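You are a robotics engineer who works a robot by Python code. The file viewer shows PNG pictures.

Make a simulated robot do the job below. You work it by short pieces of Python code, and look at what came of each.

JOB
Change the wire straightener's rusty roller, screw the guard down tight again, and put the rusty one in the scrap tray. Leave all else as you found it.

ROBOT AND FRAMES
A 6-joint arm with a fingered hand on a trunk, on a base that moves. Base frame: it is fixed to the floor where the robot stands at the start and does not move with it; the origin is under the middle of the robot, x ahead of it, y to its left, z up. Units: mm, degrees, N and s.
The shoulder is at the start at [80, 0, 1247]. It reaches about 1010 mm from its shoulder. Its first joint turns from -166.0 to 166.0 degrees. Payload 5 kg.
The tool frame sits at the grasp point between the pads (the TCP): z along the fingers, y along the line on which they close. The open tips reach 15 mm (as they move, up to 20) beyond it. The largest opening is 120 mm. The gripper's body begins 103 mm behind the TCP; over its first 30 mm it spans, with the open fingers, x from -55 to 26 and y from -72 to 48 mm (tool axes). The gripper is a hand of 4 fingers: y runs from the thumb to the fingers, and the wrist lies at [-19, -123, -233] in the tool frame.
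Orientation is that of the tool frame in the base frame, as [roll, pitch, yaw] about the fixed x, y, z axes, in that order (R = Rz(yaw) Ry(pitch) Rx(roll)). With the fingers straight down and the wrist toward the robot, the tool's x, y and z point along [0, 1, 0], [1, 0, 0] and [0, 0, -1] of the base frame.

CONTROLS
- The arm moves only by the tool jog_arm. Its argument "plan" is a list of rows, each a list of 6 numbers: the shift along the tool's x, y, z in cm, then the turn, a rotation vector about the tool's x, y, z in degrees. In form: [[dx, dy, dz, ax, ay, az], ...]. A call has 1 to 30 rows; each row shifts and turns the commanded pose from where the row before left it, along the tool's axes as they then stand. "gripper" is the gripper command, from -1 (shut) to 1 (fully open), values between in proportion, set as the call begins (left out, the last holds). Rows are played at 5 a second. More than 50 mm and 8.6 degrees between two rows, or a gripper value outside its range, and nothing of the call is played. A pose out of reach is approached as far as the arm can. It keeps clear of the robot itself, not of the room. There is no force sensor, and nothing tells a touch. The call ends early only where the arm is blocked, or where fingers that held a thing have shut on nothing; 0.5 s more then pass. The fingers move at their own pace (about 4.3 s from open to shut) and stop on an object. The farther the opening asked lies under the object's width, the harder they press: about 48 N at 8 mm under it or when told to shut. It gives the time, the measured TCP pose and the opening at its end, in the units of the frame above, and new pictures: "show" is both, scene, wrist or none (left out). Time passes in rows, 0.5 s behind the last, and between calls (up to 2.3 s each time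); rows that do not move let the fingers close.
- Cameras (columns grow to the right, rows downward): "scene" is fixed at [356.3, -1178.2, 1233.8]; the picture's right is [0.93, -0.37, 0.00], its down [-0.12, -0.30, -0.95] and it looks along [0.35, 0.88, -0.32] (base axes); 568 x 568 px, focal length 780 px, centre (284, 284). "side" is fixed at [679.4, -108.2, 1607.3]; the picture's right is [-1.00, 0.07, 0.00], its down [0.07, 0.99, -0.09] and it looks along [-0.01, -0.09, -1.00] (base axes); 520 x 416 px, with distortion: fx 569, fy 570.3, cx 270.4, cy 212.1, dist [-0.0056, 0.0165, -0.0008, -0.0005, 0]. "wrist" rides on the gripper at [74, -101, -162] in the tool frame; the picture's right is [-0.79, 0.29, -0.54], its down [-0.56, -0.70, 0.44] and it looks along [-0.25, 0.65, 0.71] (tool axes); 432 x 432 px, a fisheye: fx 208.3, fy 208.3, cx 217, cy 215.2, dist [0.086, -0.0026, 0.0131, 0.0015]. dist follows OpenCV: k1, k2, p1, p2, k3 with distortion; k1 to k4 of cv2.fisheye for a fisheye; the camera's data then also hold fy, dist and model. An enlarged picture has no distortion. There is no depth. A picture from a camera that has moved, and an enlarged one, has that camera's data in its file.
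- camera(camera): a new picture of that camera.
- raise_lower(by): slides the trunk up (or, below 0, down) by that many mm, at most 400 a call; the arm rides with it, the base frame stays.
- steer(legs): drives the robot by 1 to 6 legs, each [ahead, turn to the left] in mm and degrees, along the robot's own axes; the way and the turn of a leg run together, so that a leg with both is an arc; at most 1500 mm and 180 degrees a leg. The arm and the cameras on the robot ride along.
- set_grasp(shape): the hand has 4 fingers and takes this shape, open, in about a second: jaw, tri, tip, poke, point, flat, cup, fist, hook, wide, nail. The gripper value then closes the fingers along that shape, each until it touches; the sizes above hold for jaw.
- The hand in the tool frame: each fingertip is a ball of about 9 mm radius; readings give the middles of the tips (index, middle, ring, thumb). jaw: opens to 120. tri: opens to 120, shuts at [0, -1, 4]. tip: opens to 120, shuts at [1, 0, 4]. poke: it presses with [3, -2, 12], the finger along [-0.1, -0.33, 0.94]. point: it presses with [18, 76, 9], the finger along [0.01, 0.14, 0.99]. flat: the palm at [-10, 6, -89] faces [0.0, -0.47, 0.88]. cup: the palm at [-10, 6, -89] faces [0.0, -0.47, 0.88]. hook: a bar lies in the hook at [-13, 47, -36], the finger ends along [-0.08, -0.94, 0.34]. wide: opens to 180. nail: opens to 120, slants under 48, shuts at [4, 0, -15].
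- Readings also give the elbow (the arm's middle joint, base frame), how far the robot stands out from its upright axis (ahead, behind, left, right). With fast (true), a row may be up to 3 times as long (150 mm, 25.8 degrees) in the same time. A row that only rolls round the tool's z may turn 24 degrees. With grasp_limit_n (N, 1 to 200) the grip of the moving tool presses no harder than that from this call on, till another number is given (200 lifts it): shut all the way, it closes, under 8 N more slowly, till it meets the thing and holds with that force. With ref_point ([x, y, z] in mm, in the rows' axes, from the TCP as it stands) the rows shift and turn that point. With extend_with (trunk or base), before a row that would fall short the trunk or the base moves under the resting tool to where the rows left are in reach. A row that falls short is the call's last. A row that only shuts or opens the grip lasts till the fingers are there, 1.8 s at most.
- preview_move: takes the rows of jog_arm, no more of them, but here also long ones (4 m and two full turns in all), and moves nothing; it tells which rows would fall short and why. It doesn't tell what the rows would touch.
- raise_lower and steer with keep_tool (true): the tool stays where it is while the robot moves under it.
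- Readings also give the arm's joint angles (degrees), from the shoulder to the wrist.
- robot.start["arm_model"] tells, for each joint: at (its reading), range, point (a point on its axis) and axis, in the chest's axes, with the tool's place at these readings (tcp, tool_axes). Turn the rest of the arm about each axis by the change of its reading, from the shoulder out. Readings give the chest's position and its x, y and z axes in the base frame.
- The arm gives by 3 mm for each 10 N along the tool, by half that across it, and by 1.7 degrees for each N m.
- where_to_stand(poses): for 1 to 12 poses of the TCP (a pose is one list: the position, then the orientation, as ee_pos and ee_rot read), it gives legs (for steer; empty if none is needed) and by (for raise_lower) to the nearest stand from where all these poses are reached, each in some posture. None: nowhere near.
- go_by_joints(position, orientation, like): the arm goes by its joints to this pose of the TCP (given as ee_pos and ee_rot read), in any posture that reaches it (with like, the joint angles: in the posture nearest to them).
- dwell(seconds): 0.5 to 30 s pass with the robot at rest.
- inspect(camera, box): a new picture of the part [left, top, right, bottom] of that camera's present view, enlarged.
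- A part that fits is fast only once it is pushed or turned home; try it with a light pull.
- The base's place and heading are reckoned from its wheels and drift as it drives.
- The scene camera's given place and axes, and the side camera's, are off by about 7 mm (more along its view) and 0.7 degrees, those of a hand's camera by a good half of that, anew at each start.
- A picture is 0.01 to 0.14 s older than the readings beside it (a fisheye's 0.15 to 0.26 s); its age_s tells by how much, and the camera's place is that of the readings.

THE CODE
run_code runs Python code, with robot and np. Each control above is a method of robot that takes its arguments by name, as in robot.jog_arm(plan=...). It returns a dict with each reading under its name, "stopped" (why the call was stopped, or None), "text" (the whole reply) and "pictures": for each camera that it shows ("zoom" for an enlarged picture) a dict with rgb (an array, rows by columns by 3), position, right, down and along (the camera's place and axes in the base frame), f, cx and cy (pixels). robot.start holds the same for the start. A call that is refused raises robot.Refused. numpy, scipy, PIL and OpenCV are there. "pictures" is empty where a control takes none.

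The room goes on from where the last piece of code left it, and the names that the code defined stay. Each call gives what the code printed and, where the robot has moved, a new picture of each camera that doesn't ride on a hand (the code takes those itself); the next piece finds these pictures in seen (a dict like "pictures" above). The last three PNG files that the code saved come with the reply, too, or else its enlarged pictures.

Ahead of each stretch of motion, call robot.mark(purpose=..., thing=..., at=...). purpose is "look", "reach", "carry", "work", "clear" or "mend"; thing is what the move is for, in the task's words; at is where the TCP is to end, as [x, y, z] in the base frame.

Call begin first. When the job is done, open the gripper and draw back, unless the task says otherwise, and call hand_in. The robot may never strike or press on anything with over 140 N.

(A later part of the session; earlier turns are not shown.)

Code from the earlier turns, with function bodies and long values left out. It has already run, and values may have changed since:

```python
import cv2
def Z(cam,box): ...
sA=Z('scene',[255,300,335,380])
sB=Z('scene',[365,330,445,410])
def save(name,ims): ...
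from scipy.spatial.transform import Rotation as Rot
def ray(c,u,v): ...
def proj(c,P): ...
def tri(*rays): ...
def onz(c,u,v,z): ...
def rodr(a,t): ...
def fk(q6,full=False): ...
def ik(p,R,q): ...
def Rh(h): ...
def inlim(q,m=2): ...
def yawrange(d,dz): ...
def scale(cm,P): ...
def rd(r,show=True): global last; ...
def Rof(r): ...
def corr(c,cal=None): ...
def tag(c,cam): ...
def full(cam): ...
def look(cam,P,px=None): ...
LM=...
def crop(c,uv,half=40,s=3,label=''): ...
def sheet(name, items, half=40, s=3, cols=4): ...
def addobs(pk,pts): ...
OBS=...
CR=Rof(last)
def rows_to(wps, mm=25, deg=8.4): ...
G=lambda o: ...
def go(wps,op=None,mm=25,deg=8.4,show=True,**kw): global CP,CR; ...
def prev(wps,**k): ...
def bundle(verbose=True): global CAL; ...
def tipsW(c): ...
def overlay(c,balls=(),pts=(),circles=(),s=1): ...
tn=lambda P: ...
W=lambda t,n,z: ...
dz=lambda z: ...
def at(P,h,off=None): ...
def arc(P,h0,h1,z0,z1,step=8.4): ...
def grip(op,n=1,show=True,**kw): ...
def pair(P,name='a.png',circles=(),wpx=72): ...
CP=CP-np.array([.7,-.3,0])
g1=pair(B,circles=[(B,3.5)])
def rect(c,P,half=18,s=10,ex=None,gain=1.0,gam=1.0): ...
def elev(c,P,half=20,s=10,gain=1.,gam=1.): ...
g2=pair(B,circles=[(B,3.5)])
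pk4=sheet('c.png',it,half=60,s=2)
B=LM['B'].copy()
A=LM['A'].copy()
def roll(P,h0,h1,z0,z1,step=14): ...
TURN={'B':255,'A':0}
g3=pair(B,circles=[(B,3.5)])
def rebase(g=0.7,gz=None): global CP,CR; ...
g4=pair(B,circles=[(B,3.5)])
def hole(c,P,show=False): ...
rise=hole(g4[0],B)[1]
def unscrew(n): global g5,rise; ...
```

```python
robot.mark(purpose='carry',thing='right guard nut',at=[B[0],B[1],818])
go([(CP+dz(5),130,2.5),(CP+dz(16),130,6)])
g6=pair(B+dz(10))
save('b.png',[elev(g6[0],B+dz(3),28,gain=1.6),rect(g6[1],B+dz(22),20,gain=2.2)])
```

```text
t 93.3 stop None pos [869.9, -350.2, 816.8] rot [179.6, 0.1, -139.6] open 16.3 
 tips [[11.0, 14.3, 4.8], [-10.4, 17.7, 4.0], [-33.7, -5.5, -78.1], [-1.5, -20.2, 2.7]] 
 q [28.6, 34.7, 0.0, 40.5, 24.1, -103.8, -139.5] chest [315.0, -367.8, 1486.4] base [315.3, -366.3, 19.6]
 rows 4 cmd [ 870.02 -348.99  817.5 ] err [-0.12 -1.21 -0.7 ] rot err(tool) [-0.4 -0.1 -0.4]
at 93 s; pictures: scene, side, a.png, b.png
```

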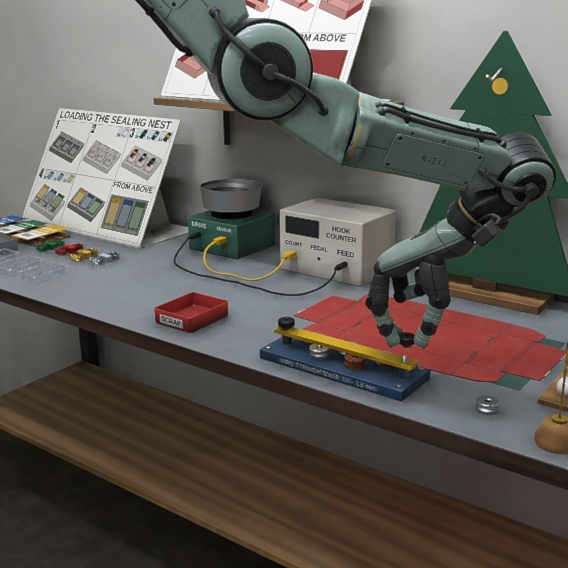

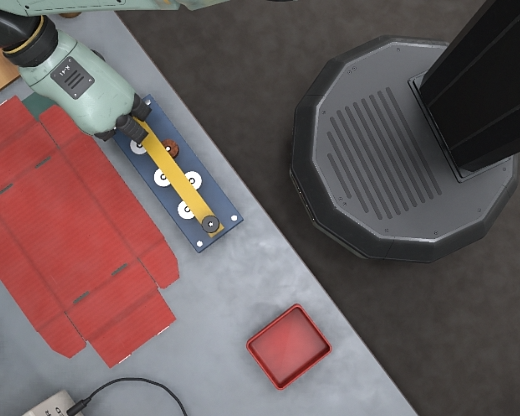

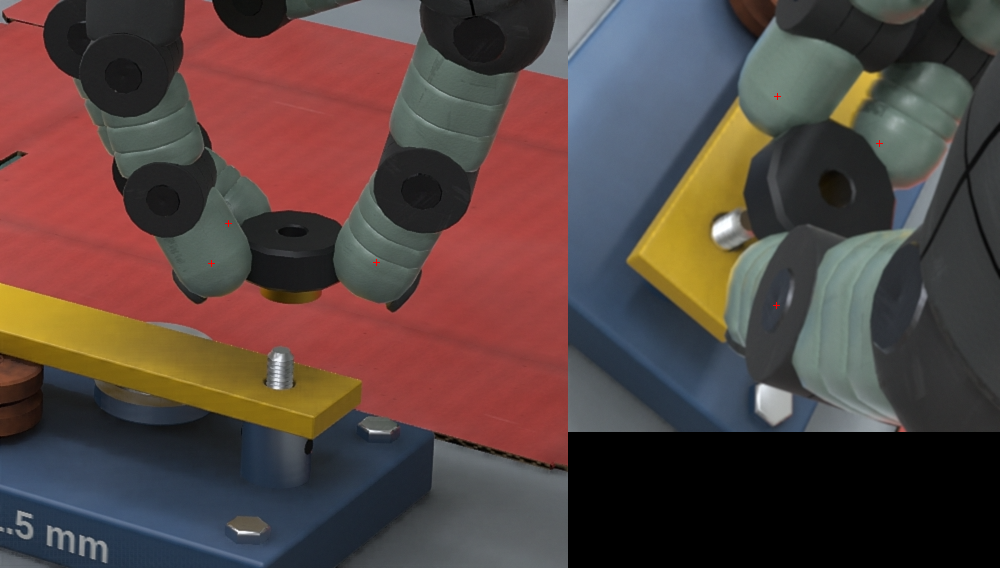

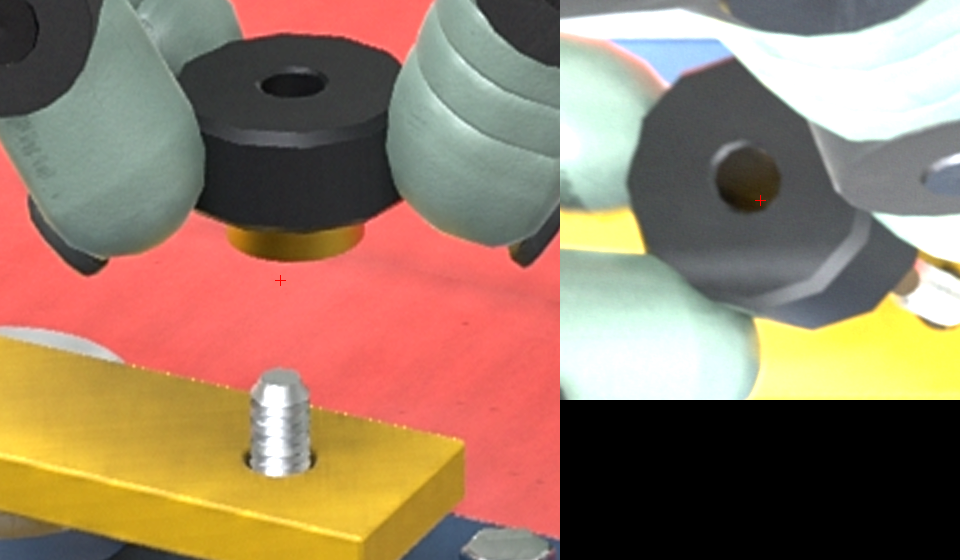

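```python
tv=(B-A);tv[2]=0;L=np.linalg.norm(tv);tv/=L;nv=np.array([-tv[1],tv[0],0]);HN=np.degrees(np.arctan2(nv[1],nv[0]));print(L,HN)
NP=W(266,-12,756.2)
robot.mark(purpose='carry',thing='right guard nut',at=list(NP))
go([(W(255,-10,815),60),(W(266,-12,775),35,12),(NP+dz(4),35,8),(NP,35,2.5)])
g7=pair(NP)
save('b.png',[elev(g7[0],NP,28,gain=1.6),rect(g7[1],NP,20,gain=2.2)])
```

```text
199.50209794366532 31.18691561706322
t 97.0 stop None pos [894.9, -411.5, 756.1] rot [-179.8, 0.2, 125.1] open 16.7 
 tips [[11.8, 14.0, 4.3], [-11.6, 16.4, 3.8], [-33.7, -5.5, -78.1], [0.5, -20.7, 3.2]] 
 q [40.4, 11.5, 0.0, 66.9, 34.6, -60.6, -68.6] chest [314.9, -367.9, 1486.4] base [315.2, -366.3, 19.6]
 rows 17 cmd [ 894.19 -412.09  756.2 ] err [ 0.71  0.59 -0.1 ] rot err(tool) [ 0.2 -0.2 -0.1]
at 97 s; pictures: scene, side, a.png, b.png
```

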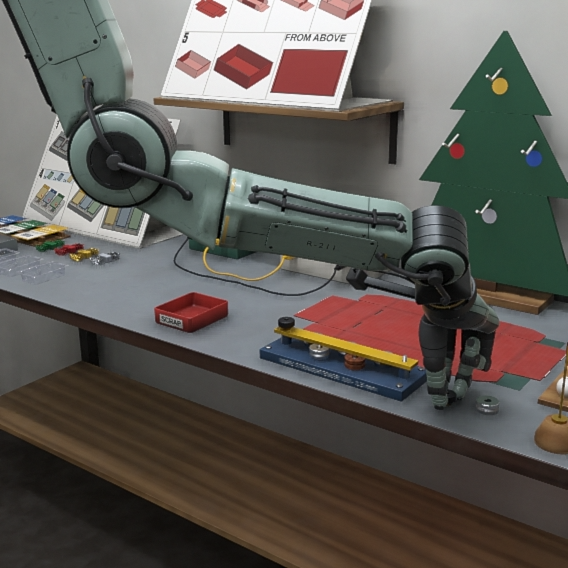

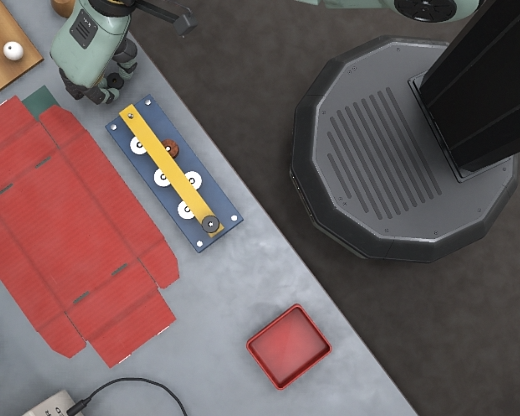

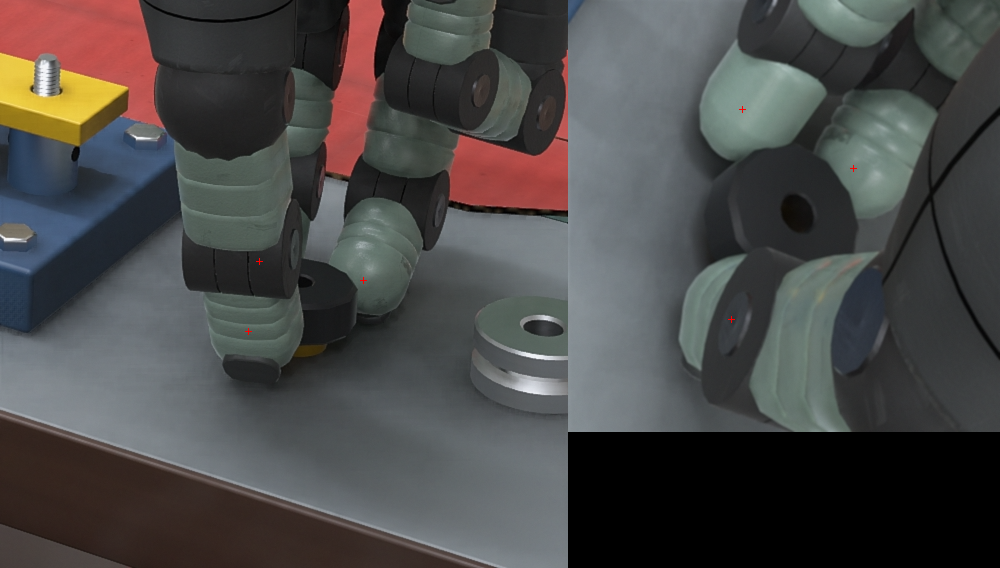

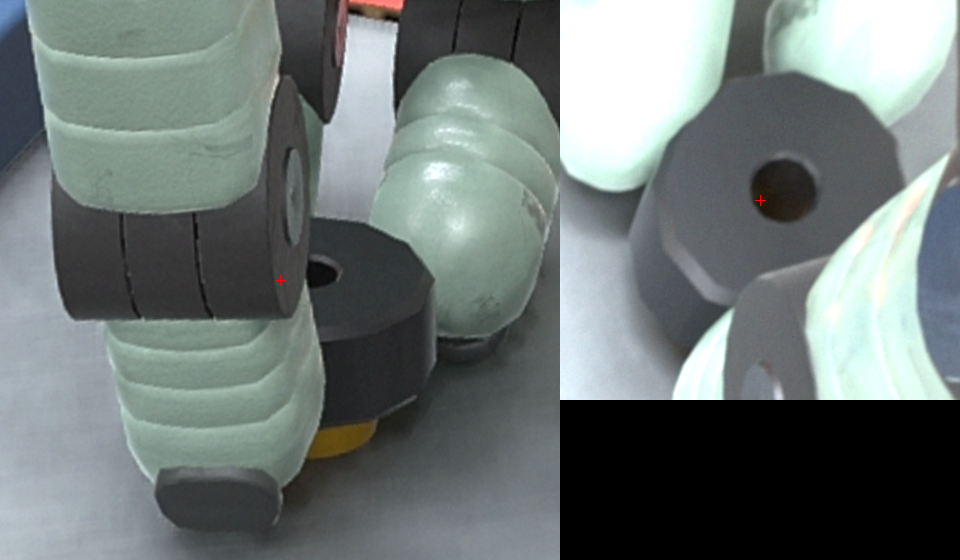

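```python
robot.mark(purpose='clear',thing='right guard nut',at=list(NP+dz(50)))
grip(42)
wps=[(NP+dz(28),35,14),(W(235,-10,828),20,25),(W(110,0,835),-45,25),(A+dz(25),-105,25)]
prev(wps+[(A,-105),(A,30),(A,175)],mm=300,deg=60)
robot.mark(purpose='reach',thing='left guard nut',at=list(A))
go(wps)
it=[(k,look('wrist',LM[k]),LM[k]) for k in ('bAf','bAb','bBf','bBb','A')]
it+=[('N',look(c_,NP),NP) for c_ in ('scene','side','wrist')]
SB=B-dz(6.6)
it+=[('SB',look(c_,SB),SB) for c_ in ('scene','side','wrist')]
pk5=sheet('c.png',it,half=60,s=2)
g8=pair(A+dz(8),circles=[(A,3.5)])
```

```text
t 98.5 stop None pos [894.9, -411.6, 756.1] rot [-179.8, 0.2, 125.1] open 42.1 
 tips [[10.6, 30.5, 5.4], [-10.9, 29.2, 4.1], [-32.7, -8.1, -67.4], [0.3, -31.0, 3.8]] 
 q [40.4, 11.5, 0.0, 66.9, 34.6, -60.6, -68.6] chest [314.9, -367.9, 1486.4] base [315.3, -366.3, 19.6]
would fall short: row 16 (row 16: joint 5 at its end (1 is at the shoulder); short by 5.0 mm and 2.0 degrees; another posture of the arm reaches the last pose; with extend_with the robot looks for a place from which the rows are in reach)
fingertips at the last pose, as now bent (base frame): [[735.0, -187.0, 790.0], [738.0, -166.0, 791.0], [777.0, -147.0, 862.0], [797.0, -182.0, 792.0]]
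t 103.1 stop None pos [768.1, -181.5, 820.1] rot [-179.9, -0.2, -12.7] open 42.2 
 tips [[10.6, 30.5, 5.4], [-10.9, 29.2, 4.1], [-32.9, -9.1, -65.9], [0.3, -31.0, 3.8]] 
 q [-16.7, 14.6, 0.0, 73.4, -25.9, -115.0, 133.7] chest [315.1, -367.5, 1486.4] base [315.2, -366.3, 19.6]
 rows 21 cmd [ 766.71 -178.32  820.33] err [ 1.39 -3.18 -0.23] rot err(tool) [ 0.1  0.2 -2.3]
at 103 s; pictures: scene, side, c.png, a.png
```

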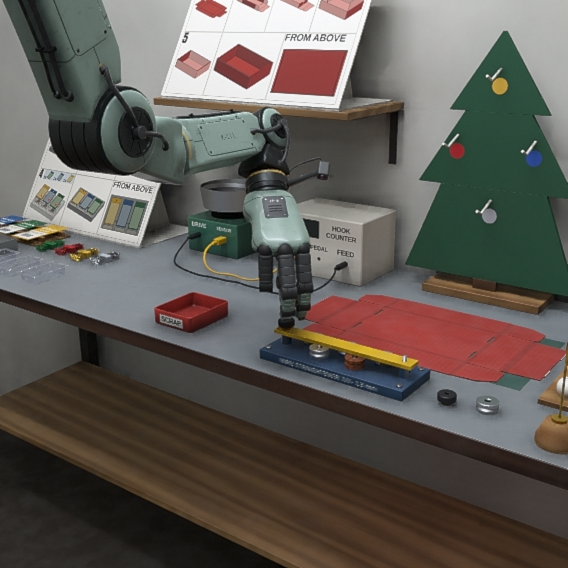

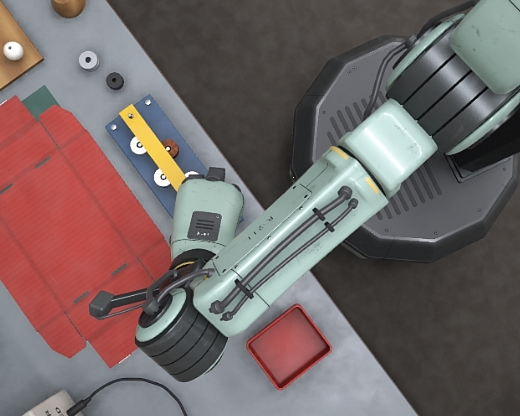

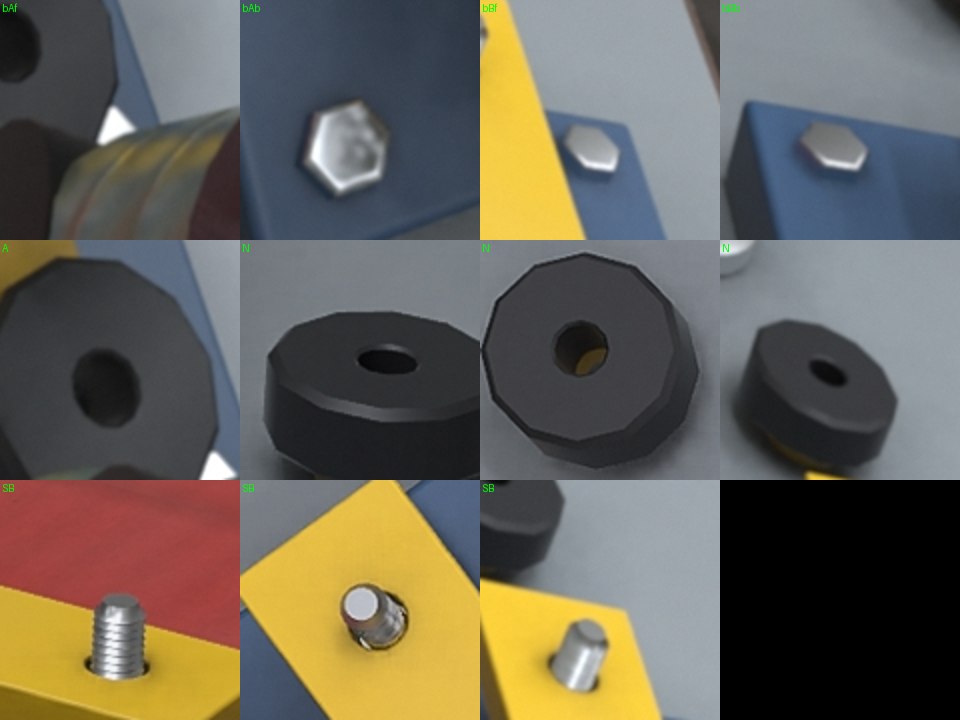

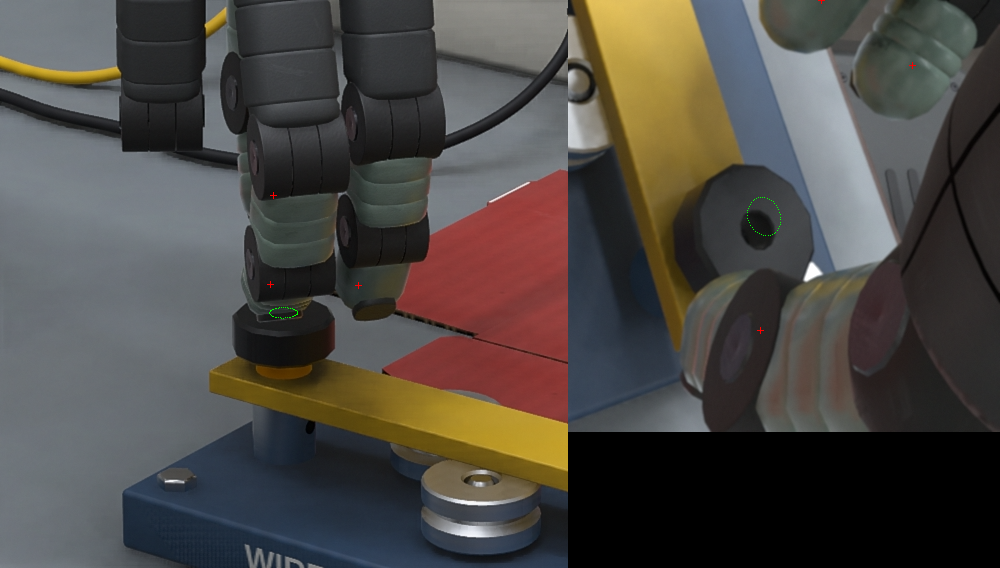

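```python
print(last['text'])
LM['N']=NP.copy();LM['SB']=SB.copy()
addobs(pk5,[(348,147),(593,147.5),(835,146),(106,387.5),(388,359),(581,348),(828,372),(121,601),(360,603),(591,631.5)])
bundle()
def toch(p,R):
    C=np.array(last['chest axes']).T;return C.T@(np.array(p)-last['chest position']),C.T@R
def qs(P,hs):
    q=np.array([0,20,80,0,-60,0.]);out={}
    az=np.degrees(np.arctan2(P[1]+340,P[0]-390))
    for h in hs:
        qq=q.copy()
        for hh in np.linspace(az,h,12): qq,ok=ik(*toch(P,Rh(hh)),qq)
        print(h,ok,qq.round(0))
qs(LM['A'],[-110,-105,-100,-95,150,160,165,170,175])
```

```text
time_s: 103.1
ee_pos: [768.1, -181.5, 820.1]
ee_rot: [-179.9, -0.2, -12.7]
opening: 42.2
shape: tri
fingertips: [[10.6, 30.5, 5.4], [-10.9, 29.2, 4.1], [-32.9, -9.1, -65.9], [0.3, -31.0, 3.8]]
joint angles: [-16.7, 14.6, 0.0, 73.4, -25.9, -115.0, 133.7]
elbow: [503.0, -258.4, 1101.9]
out of reach, approached as far as the arm can: row 21 (row 21: joint 5 at its end (1 is at the shoulder); short by 4.0 mm and 2.0 degrees)
joints allow a turn about the tool's z of: [0.0, -260.0]
trunk travel left (down, up): [-766.0, 74.0]
robot x, y, heading: [315.2, -366.3, 19.6]
stands out: [634.0, 296.0, 338.0, 338.0]
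chest position: [315.1, -367.5, 1486.4]
chest axes: [[0.9423, 0.3349, -0.0003], [-0.3349, 0.9423, -0.0001], [0.0002, 0.0002, 1.0]]
A [ 766.72 -177.23  794.87] sd [0.59 0.57 0.59]
B [ 870.06 -348.64  794.75] sd [0.27 0.31 0.54]
N [ 896.55 -413.74  755.89] sd [0.38 0.4  0.6 ]
SB [ 870.25 -348.46  787.79] sd [0.3  0.36 0.55]
SP [ 934.51 -450.23  754.97] sd [0.44 0.43 0.62]
bAb [ 789.07 -152.08  759.63] sd [0.65 0.56 0.57]
bAf [ 734.21 -185.18  759.64] sd [0.59 0.63 0.57]
bBb [ 902.8  -340.41  759.63] sd [0.28 0.33 0.57]
bBf [ 847.89 -373.63  759.63] sd [0.29 0.32 0.56]
{'scene': array([-10.23,  -5.8 ,  -0.7 ,  -0.33,   0.61,  -0.96]), 'side': array([ 1.  , -7.74, -2.99,  0.18, -0.46, -1.61]), 'wrist': array([-2.61, -0.27,  2.25,  0.04,  0.01, -0.44])}
worst [('fix', 'wrist', 4, 1.02), ('fix', 'scene', 5, 0.97), ('fix', 'scene', 5, 0.88), ('fix', 'wrist', 4, 0.87), ('fix', 'scene', 4, 0.45), ('fix', 'scene', 4, 0.4)]
[[ 0.29 -0.32  0.49 -0.06 -0.03 -0.11]
 [-0.1   0.53 -0.47  0.06  0.    0.09]
 [-0.3   0.75  0.07  0.04  0.02 -0.05]
 [-0.05 -0.4   0.15 -0.01 -0.   -0.01]
 [ 0.17  0.43 -0.52 -0.03 -0.04 -0.02]
 [ 0.27 -0.82  1.88 -0.17 -0.07  0.09]]
-110 True [ -16.   18.   65.  -22. -113.  142.]
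-105 True [ -17.   16.   67.  -24. -112.  138.]
-100 True [ -18.   15.   69.  -26. -111.  134.]
-95 True [ -18.   13.   71.  -28. -109.  130.]
150 True [   6.   20.   61.   26. -108. -134.]
160 True [   4.   22.   58.   22. -110. -142.]
165 True [   3.   23.   57.   20. -111. -146.]
170 True [   2.   24.   55.   18. -112. -150.]
175 True [   1.   24.   54.   15. -113. -154.]
at 103 s; pictures: none, as the robot has not moved
```

```python
A=LM['A'].copy();B=LM['B'].copy()
tv=(B-A);tv[2]=0;L=np.linalg.norm(tv);tv/=L;nv=np.array([-tv[1],tv[0],0]);HN=np.degrees(np.arctan2(nv[1],nv[0]));print(L,HN)
go([(A+dz(4),-104,12)]);rebase(.7)
go([([A[0],A[1],795.2],-104)],op=0,grasp_limit_n=20,show=False);grip(0,n=4)
print(last['text'].split('\n')[8])
g9=pair(A,circles=[(A,3.5)])
```

```text
200.14817817199798 31.083446590476534
t 104.0 stop None pos [767.6, -181.1, 798.6] rot [-180.0, 0.0, -11.8] open 42.2 
 tips [[10.6, 30.5, 5.4], [-10.9, 29.2, 4.1], [-32.9, -9.1, -65.9], [0.3, -31.0, 3.8]] 
 q [-16.9, 15.0, 0.0, 69.3, -25.4, -111.5, 134.7] chest [314.9, -367.7, 1486.4] base [315.3, -366.3, 19.6]
 rows 2 cmd [ 766.72 -177.23  798.87] err [ 0.88 -3.87 -0.27] rot err(tool) [ 0.  -0.  -2.2]
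t 106.1 stop None pos [767.8, -178.6, 793.9] rot [-179.9, 0.0, -12.4] open 16.7 
 tips [[10.8, 14.5, 5.2], [-11.5, 16.8, 3.4], [-32.8, -8.1, -71.6], [0.8, -19.3, 2.8]] 
 q [-17.1, 15.6, 0.0, 67.8, -25.0, -111.0, 135.8] chest [315.0, -367.8, 1486.4] base [315.3, -366.3, 19.6]
joints allow a turn about the tool's z of: [40.0, -300.0]
at 106 s; pictures: scene, side, a.png
```

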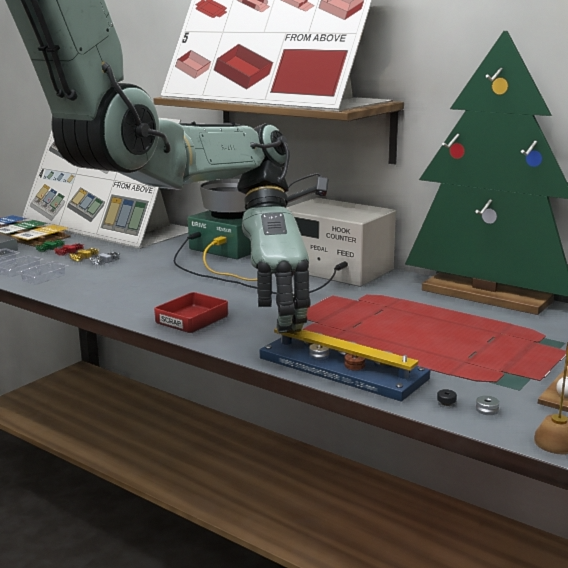

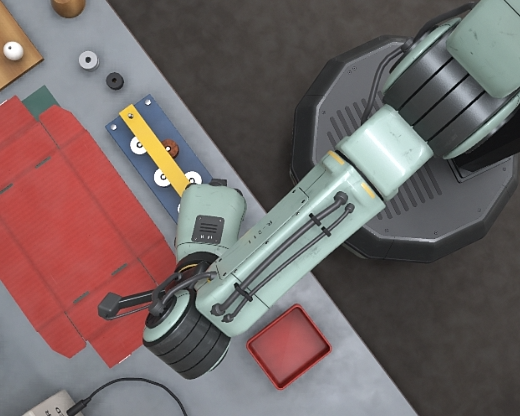

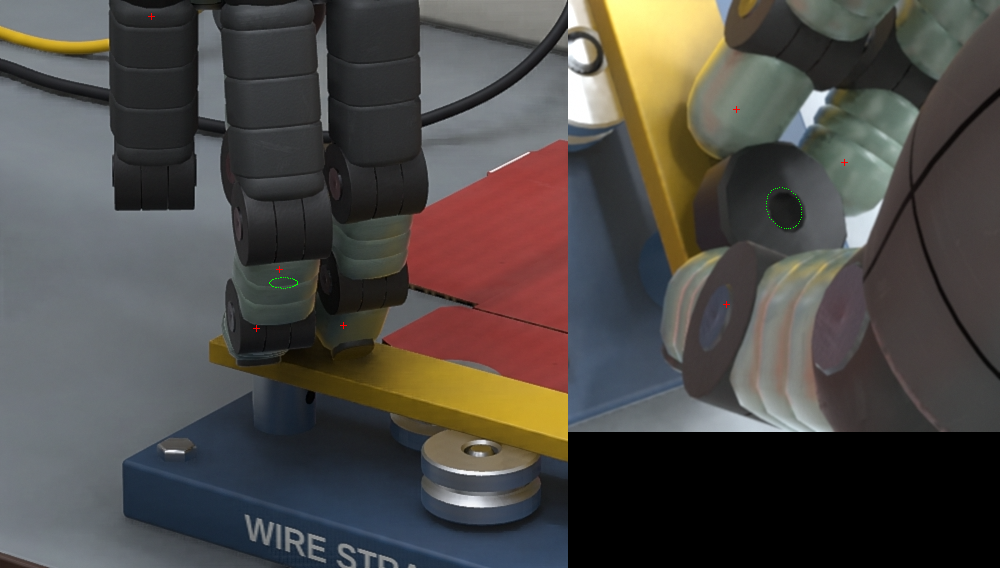

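```python
CR=Rh(-102.4);CP=CP+np.array([.5,-.8,-.6])
robot.mark(purpose='work',thing='left guard nut (slacken)',at=[A[0],A[1],797])
go(roll(A,-102.4,175,795.2,796.2,12));TURN['A']+=277
ga=pair(A);h=hole(ga[0],A);print(h,hole(sA,A))
if h[1]-hole(sA,A)[1]>0.45:
    grip(40)
    go(roll(A,175,-112,796.2,796,18))
    grip(0,grasp_limit_n=12,show=False)
    go(roll(A,-112,175,796,797));TURN['A']+=287
    ga=pair(A);print(hole(ga[0],A))
save('b.png',[elev(ga[0],A,20,gain=2),rect(ga[1],A+dz(TURN['A']/360),20,gain=2.2)])
```

```text
t 111.6 stop None pos [766.2, -179.8, 794.7] rot [179.9, 0.2, -95.3] open 17.6 
 tips [[12.9, 14.1, 3.8], [-11.5, 16.8, 3.4], [-32.8, -5.1, -77.8], [0.6, -19.1, 3.3]] 
 q [1.0, 24.2, 0.0, 54.7, 15.5, -112.7, -154.5] chest [316.0, -368.4, 1486.7] base [315.3, -366.3, 19.6]
 rows 24 cmd [ 766.72 -177.23  796.2 ] err [-0.52 -2.57 -1.5 ] rot err(tool) [-0.1 -0.2  0.3]
(np.float64(0.3), np.float64(0.3), 0.7156999707221985) (np.float64(-0.1), np.float64(-0.4), 0.9584692716598511)
t 113.1 stop None pos [767.0, -177.0, 796.1] rot [179.8, 0.2, -95.2] open 40.9 
 tips [[11.5, 29.0, 4.3], [-10.6, 29.0, 3.5], [-33.3, -8.5, -65.6], [-0.8, -30.6, 2.8]] 
 q [0.8, 24.3, 0.0, 54.7, 15.6, -112.8, -154.4] chest [315.0, -367.7, 1486.6] base [315.3, -366.3, 19.6]
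t 117.7 stop None pos [767.4, -177.3, 795.8] rot [180.0, -0.1, -22.3] open 40.9 
 tips [[11.5, 29.0, 4.3], [-10.6, 29.0, 3.5], [-33.3, -8.5, -65.6], [-0.8, -30.6, 2.8]] 
 q [-15.5, 18.0, 0.0, 64.5, -20.9, -113.4, 144.5] chest [315.4, -367.6, 1486.6] base [315.2, -366.3, 19.6]
 rows 18 cmd [ 766.72 -177.23  796.  ] err [ 0.68 -0.07 -0.2 ] rot err(tool) [-0.   0.1  0.3]
t 124.8 stop None pos [767.9, -180.6, 797.2] rot [-179.9, 0.1, -95.1] open 18.1 
 tips [[12.4, 15.9, 4.9], [-11.7, 19.2, 4.8], [-32.4, -5.1, -77.5], [0.0, -18.4, 3.1]] 
 q [0.9, 24.2, 0.0, 54.9, 15.4, -112.9, -154.5] chest [314.6, -368.7, 1486.8] base [315.3, -366.3, 19.6]
 rows 22 cmd [ 766.72 -177.23  797.  ] err [ 1.18 -3.37  0.2 ] rot err(tool) [ 0.1 -0.1  0.1]
(np.float64(0.0), np.float64(1.1), 0.8787248134613037)
at 125 s; pictures: scene, side, a.png, b.png
```

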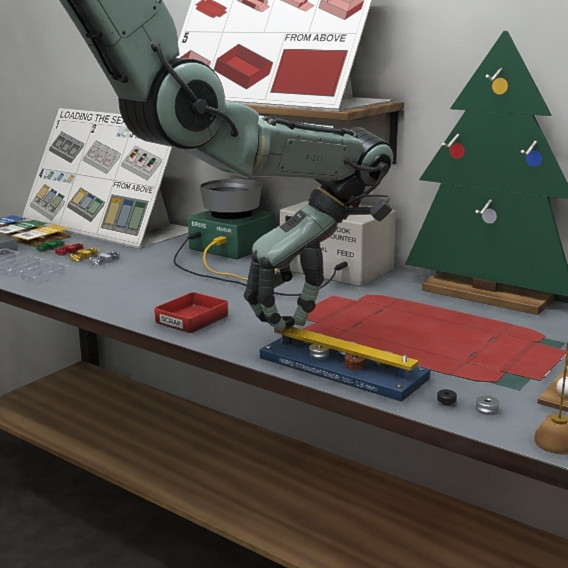

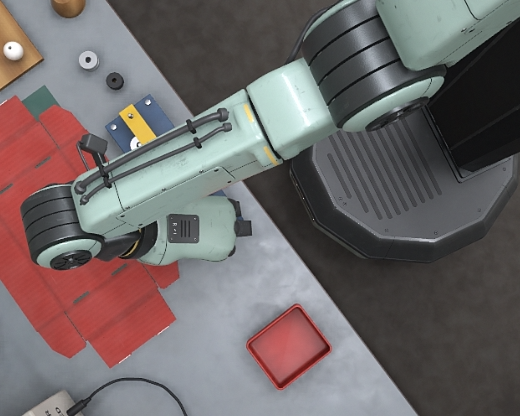

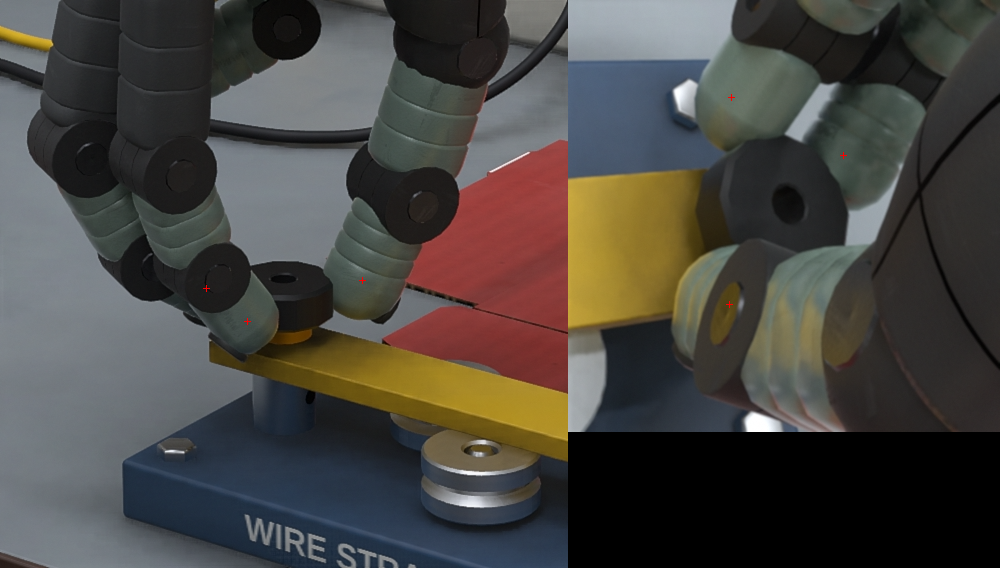

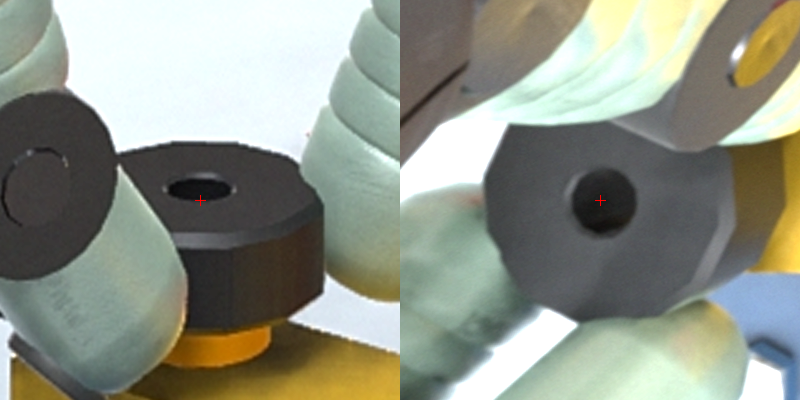

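```python
GP=W(197,0,781.0)
robot.mark(purpose='reach',thing='guard',at=list(GP))
grip(40,show=False)
wps=[(A+dz(10),165,10),(W(3,0,822),145,10),(W(100,0,828),85,25),(W(194,0,812),HN+3,25),(GP+dz(16),HN,12)]
prev(wps)
go(wps)
gb=pair(W(200,0,788),circles=[(LM['SB'],1.85)])
```

```text
every row is in reach
fingertips at the last pose, as now bent (base frame): [[888.0, -322.0, 792.0], [899.0, -341.0, 792.0], [879.0, -379.0, 863.0], [843.0, -362.0, 794.0]]
t 131.1 stop None pos [868.2, -346.3, 796.8] rot [-180.0, -0.1, 120.8] open 40.0 
 tips [[10.3, 29.6, 4.8], [-11.3, 29.1, 4.9], [-32.1, -7.8, -66.3], [-0.6, -30.2, 3.0]] 
 q [32.2, 2.2, 0.0, 85.5, 28.0, -62.1, -51.0] chest [314.6, -366.4, 1485.9] base [315.3, -366.3, 19.6]
 rows 22 cmd [ 868.43 -345.94  797.  ] err [-0.23 -0.36 -0.2 ] rot err(tool) [-0.    0.1   0.28]
at 131 s; pictures: scene, side, a.png
```

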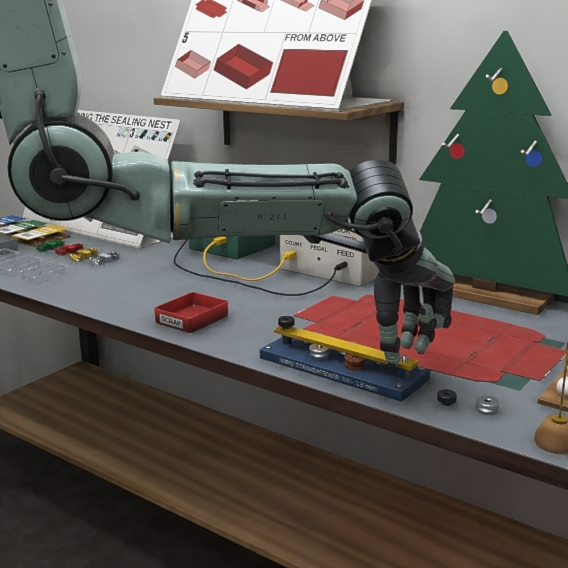

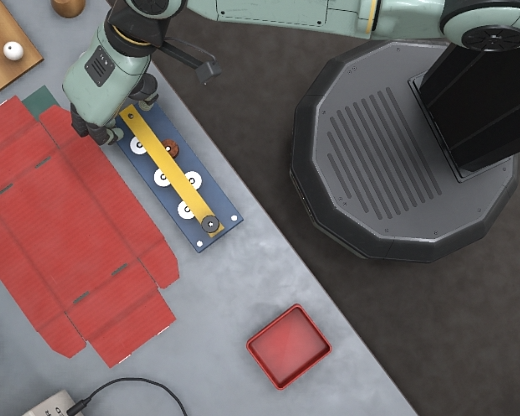

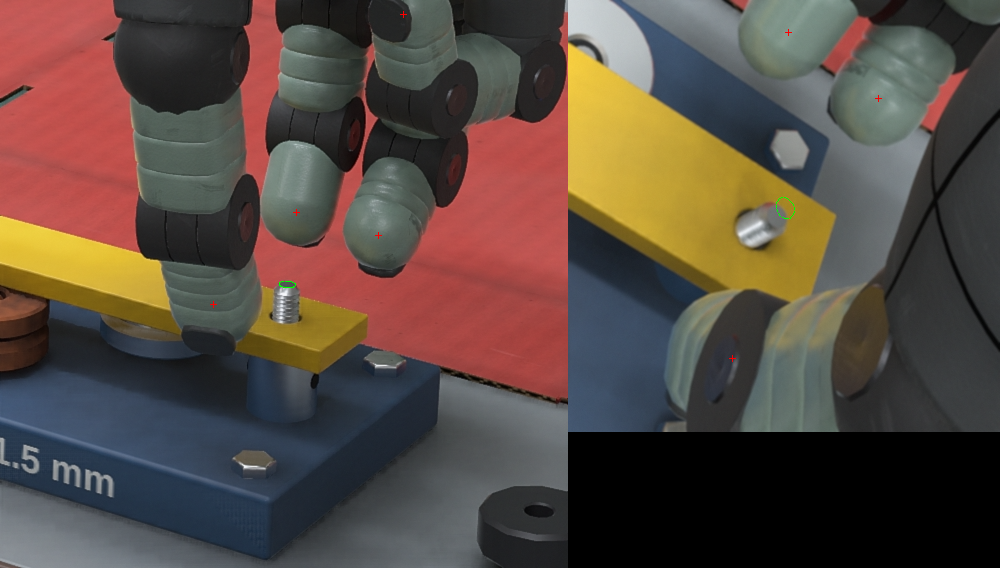

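```python
GP=W(197,0,780.8)
go([(GP,HN,8)])
grip(0,grasp_limit_n=10)
gb=pair(W(197,0,781))
gbs=look('side',GP);save('b.png',[overlay(gbs,pts=tipsW(gbs))])
```

```text
t 132.0 stop None pos [868.2, -346.6, 781.3] rot [-180.0, -0.1, 120.9] open 40.0 
 tips [[10.3, 29.6, 4.8], [-11.3, 29.1, 4.9], [-32.1, -7.8, -66.3], [-0.6, -30.2, 3.0]] 
 q [32.2, 2.6, 0.0, 82.3, 28.8, -59.7, -52.6] chest [314.9, -366.4, 1485.9] base [315.3, -366.3, 19.6]
 rows 3 cmd [ 868.43 -345.94  780.8 ] err [-0.23 -0.66  0.5 ] rot err(tool) [-0.    0.1   0.18]
t 133.7 stop None pos [868.3, -346.4, 781.4] rot [179.9, -0.1, 120.9] open 20.5 
 tips [[10.6, 17.4, 4.5], [-10.5, 16.8, 4.8], [-33.2, -8.1, -71.5], [0.3, -20.9, 2.9]] 
 q [32.2, 2.6, 0.0, 82.4, 28.8, -59.7, -52.7] chest [314.8, -366.2, 1485.9] base [315.3, -366.3, 19.6]
at 134 s; pictures: scene, side, a.png, b.png
```

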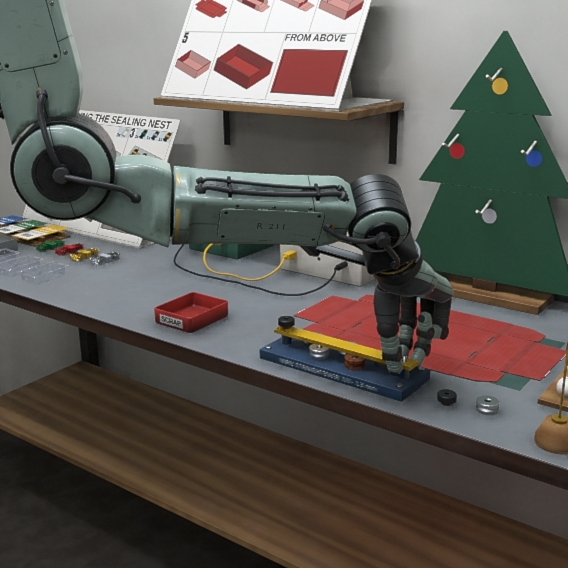

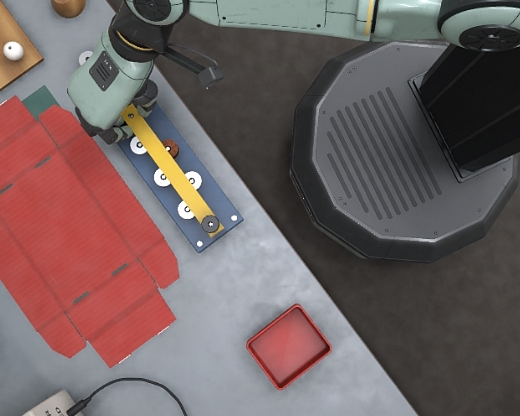

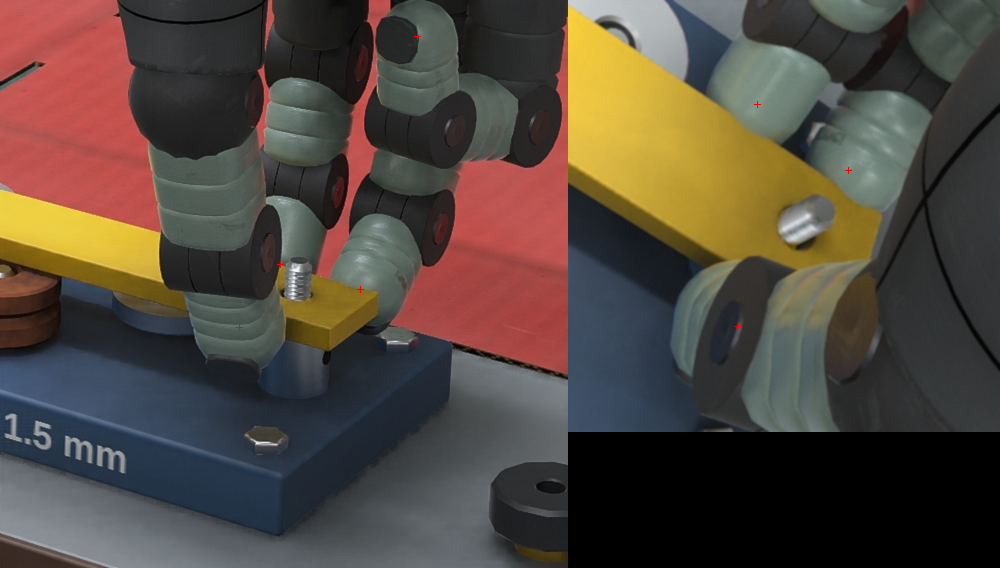

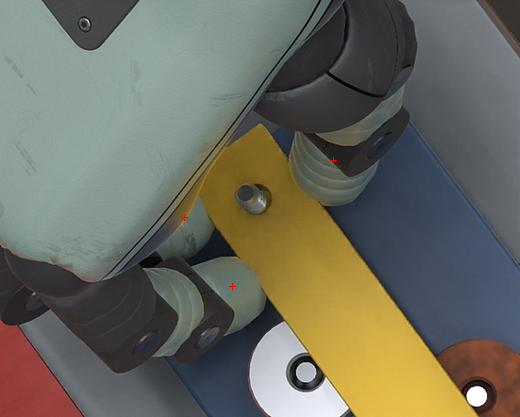

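```python
def gpose(al,ph,G0=None,R0_=None):
    G0=GP if G0 is None else G0;R0_=Rh(HN) if R0_ is None else R0_
    piv=W(-8 if al>=0 else 8,0,777.3)
    R1=rodr(nv,-np.radians(al));R2=rodr(np.array([0,0,1.]),np.radians(ph))
    p=piv+R1@(G0-piv);a=W(0,0,0);p=a+R2@(p-a)
    return p,R2@R1@R0_
robot.mark(purpose='work',thing='guard (lift off the stud and swing aside)',at=list(gpose(-.5,17)[0]))
go([gpose(a,0) for a in np.linspace(0,4.4,7)[1:]])
gc=pair(W(197,0,790));gcs=look('side',W(197,0,790));gca=look('scene',A)
save('b.png',[gcs['rgb'],elev(gca,A-dz(15),22,gain=1.5)])
```

```text
t 135.3 stop None pos [867.5, -344.9, 797.1] rot [179.8, 4.3, 120.8] open 20.2 
 tips [[11.2, 17.1, 3.9], [-10.5, 16.8, 4.8], [-32.2, -6.5, -78.8], [0.3, -20.9, 2.9]] 
 q [30.2, 0.3, 0.0, 87.8, 24.6, -58.9, -50.3] chest [314.4, -366.3, 1485.9] base [315.2, -366.3, 19.6]
 rows 6 cmd [ 867.98 -345.2   796.52] err [-0.48  0.3   0.58] rot err(tool) [-0.18  0.1   0.28]
at 135 s; pictures: scene, side, a.png, b.png
```

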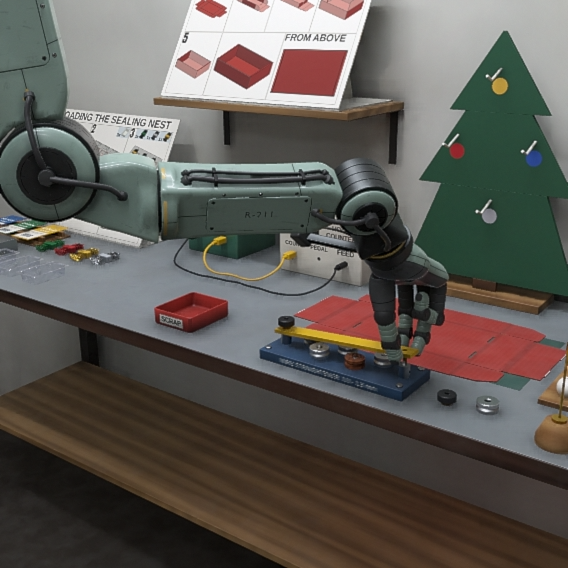

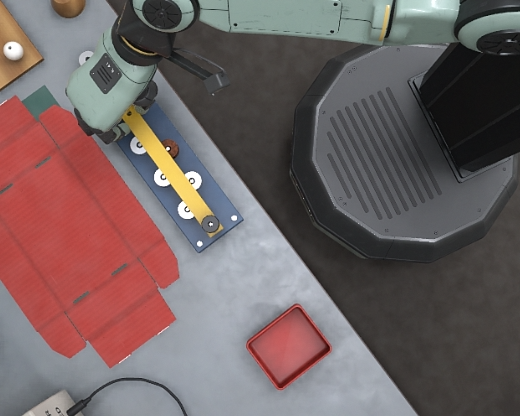

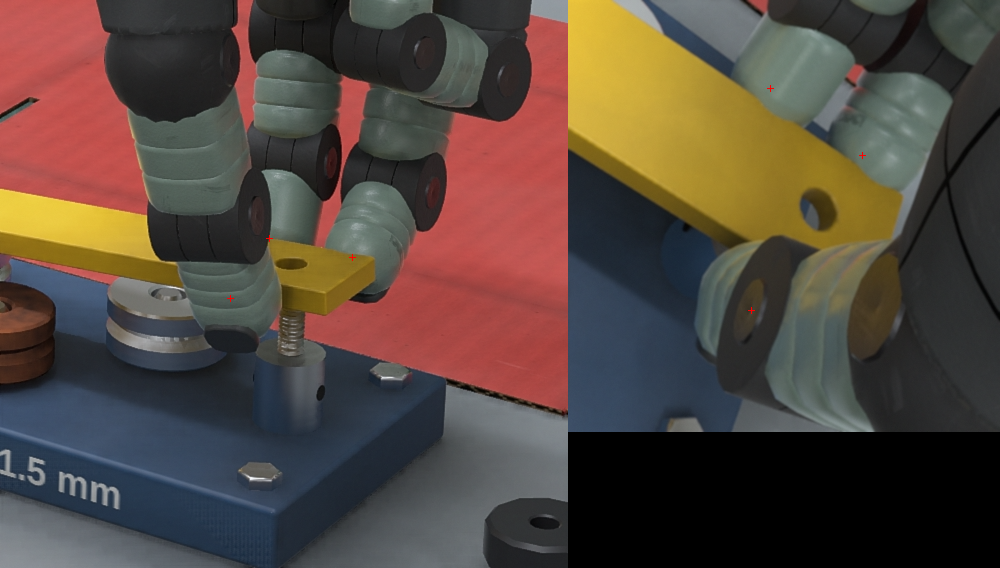

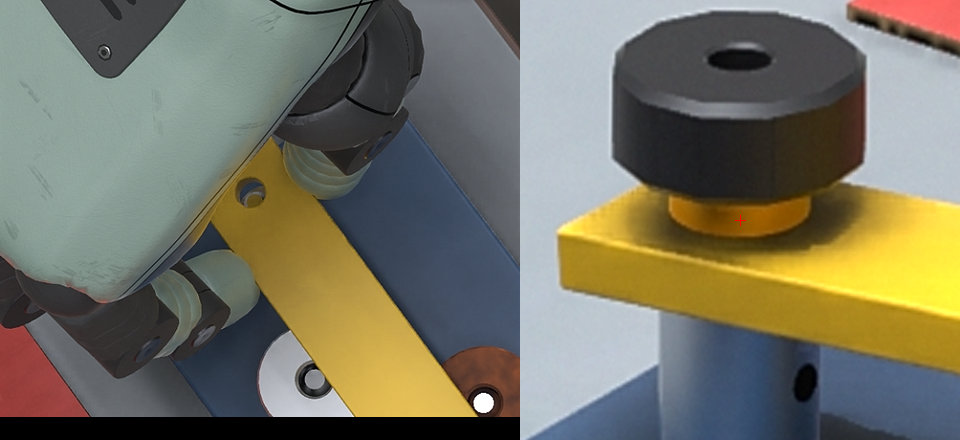

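```python
print(tn(tri(ray(corr(gc[0]),167,294),ray(corr(gcs),313.5,378.5))[0]))
go([gpose(5.7,0.8)]+[gpose(5.7,p) for p in (3,5.5,8,10.5,13)]+[gpose(5,15.2),gpose(3.5,16.6),gpose(1.8,17),gpose(0.3,17),gpose(-.8,17)])
Pg=gpose(-.8,17)[0]
gd=pair(Pg);gds=look('side',W(140,15,775),160);gda=look('scene',W(110,15,775),140)
save('b.png',[gds['rgb'],gda['rgb']])
```

```text
[160.01  15.13 772.5 ]
t 137.8 stop None pos [913.9, -310.2, 776.9] rot [179.8, -0.7, 137.8] open 20.5 
 tips [[11.1, 17.0, 5.1], [-10.5, 16.8, 4.8], [-33.0, -5.3, -77.8], [0.3, -20.9, 2.9]] 
 q [29.0, 13.5, 0.0, 67.9, 34.7, -64.2, -67.7] chest [315.1, -366.4, 1485.9] base [315.3, -366.3, 19.6]
 rows 11 cmd [ 913.34 -308.85  778.16] err [ 0.56 -1.35 -1.26] rot err(tool) [-0.2  -0.1   0.28]
at 138 s; pictures: scene, side, a.png, b.png
```

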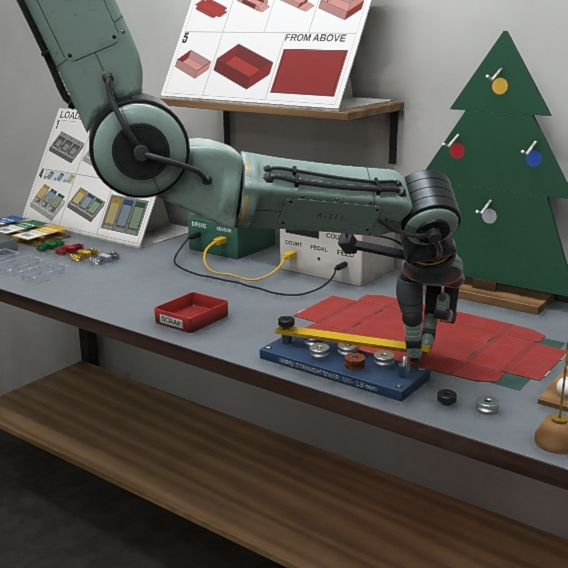

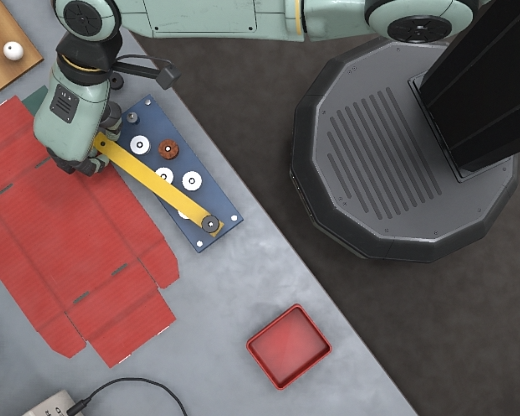

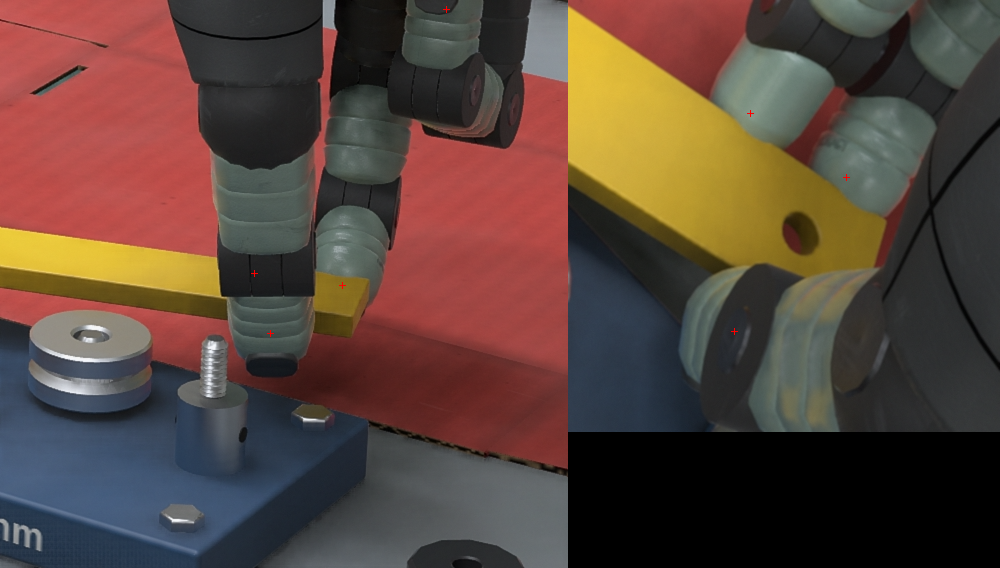

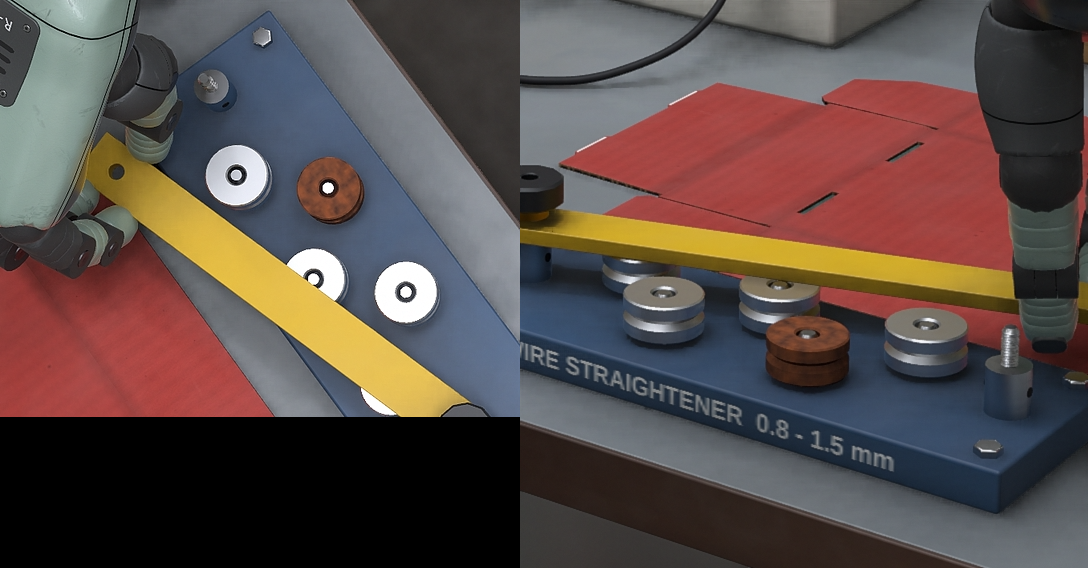

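```python
RP=W(130,-15,772.5)
it=[('R',look(c_,RP),RP) for c_ in ('scene','side','wrist')]+[('SB',look('wrist',LM['SB']),LM['SB'])]+[(k,look('wrist',LM[k]),LM[k]) for k in ('bAf','bBf','N','SP')]
pk6=sheet('c.png',it,half=60,s=2)
robot.mark(purpose='clear',thing='guard',at=list(Pg+dz(35)))
grip(35,show=False)
HR=HN-90
robot.mark(purpose='reach',thing='rusty roller',at=list(RP))
go([(Pg+dz(14),HN+17,8),(Pg+dz(34)-4*nv,HN+8,20),(RP+dz(45),HR,25)])
rd(robot.set_grasp(shape='tip'))
ge=pair(RP+dz(20),wpx=110)
```

```text
t 142.8 stop None pos [822.1, -298.6, 814.8] rot [180.0, -0.4, 30.8] open 35.4 
 tips [[12.3, 25.8, 5.2], [-11.4, 27.1, 5.4], [-33.1, -8.0, -67.0], [0.8, -28.1, 2.9]] 
 q [-2.1, -0.5, 0.0, 91.9, -36.6, -85.3, 82.1] chest [314.9, -366.1, 1485.9] base [315.2, -366.3, 19.6]
 rows 16 cmd [ 820.99 -296.31  817.5 ] err [ 1.11 -2.29 -2.7 ] rot err(tool) [-0.    0.4   0.28]
t 143.7 stop None pos [822.3, -298.7, 814.9] rot [-179.9, -0.2, 31.0] open 112.9 
 tips [[0.3, 67.9, 4.1], [-12.0, -3.5, -50.8], [-33.1, -8.0, -67.0], [-0.2, -70.7, 2.2]] 
 q [-2.0, -0.4, 0.0, 91.9, -36.5, -85.3, 81.8] chest [314.7, -366.3, 1485.9] base [315.3, -366.3, 19.6]
at 144 s; pictures: scene, side, c.png, a.png
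```

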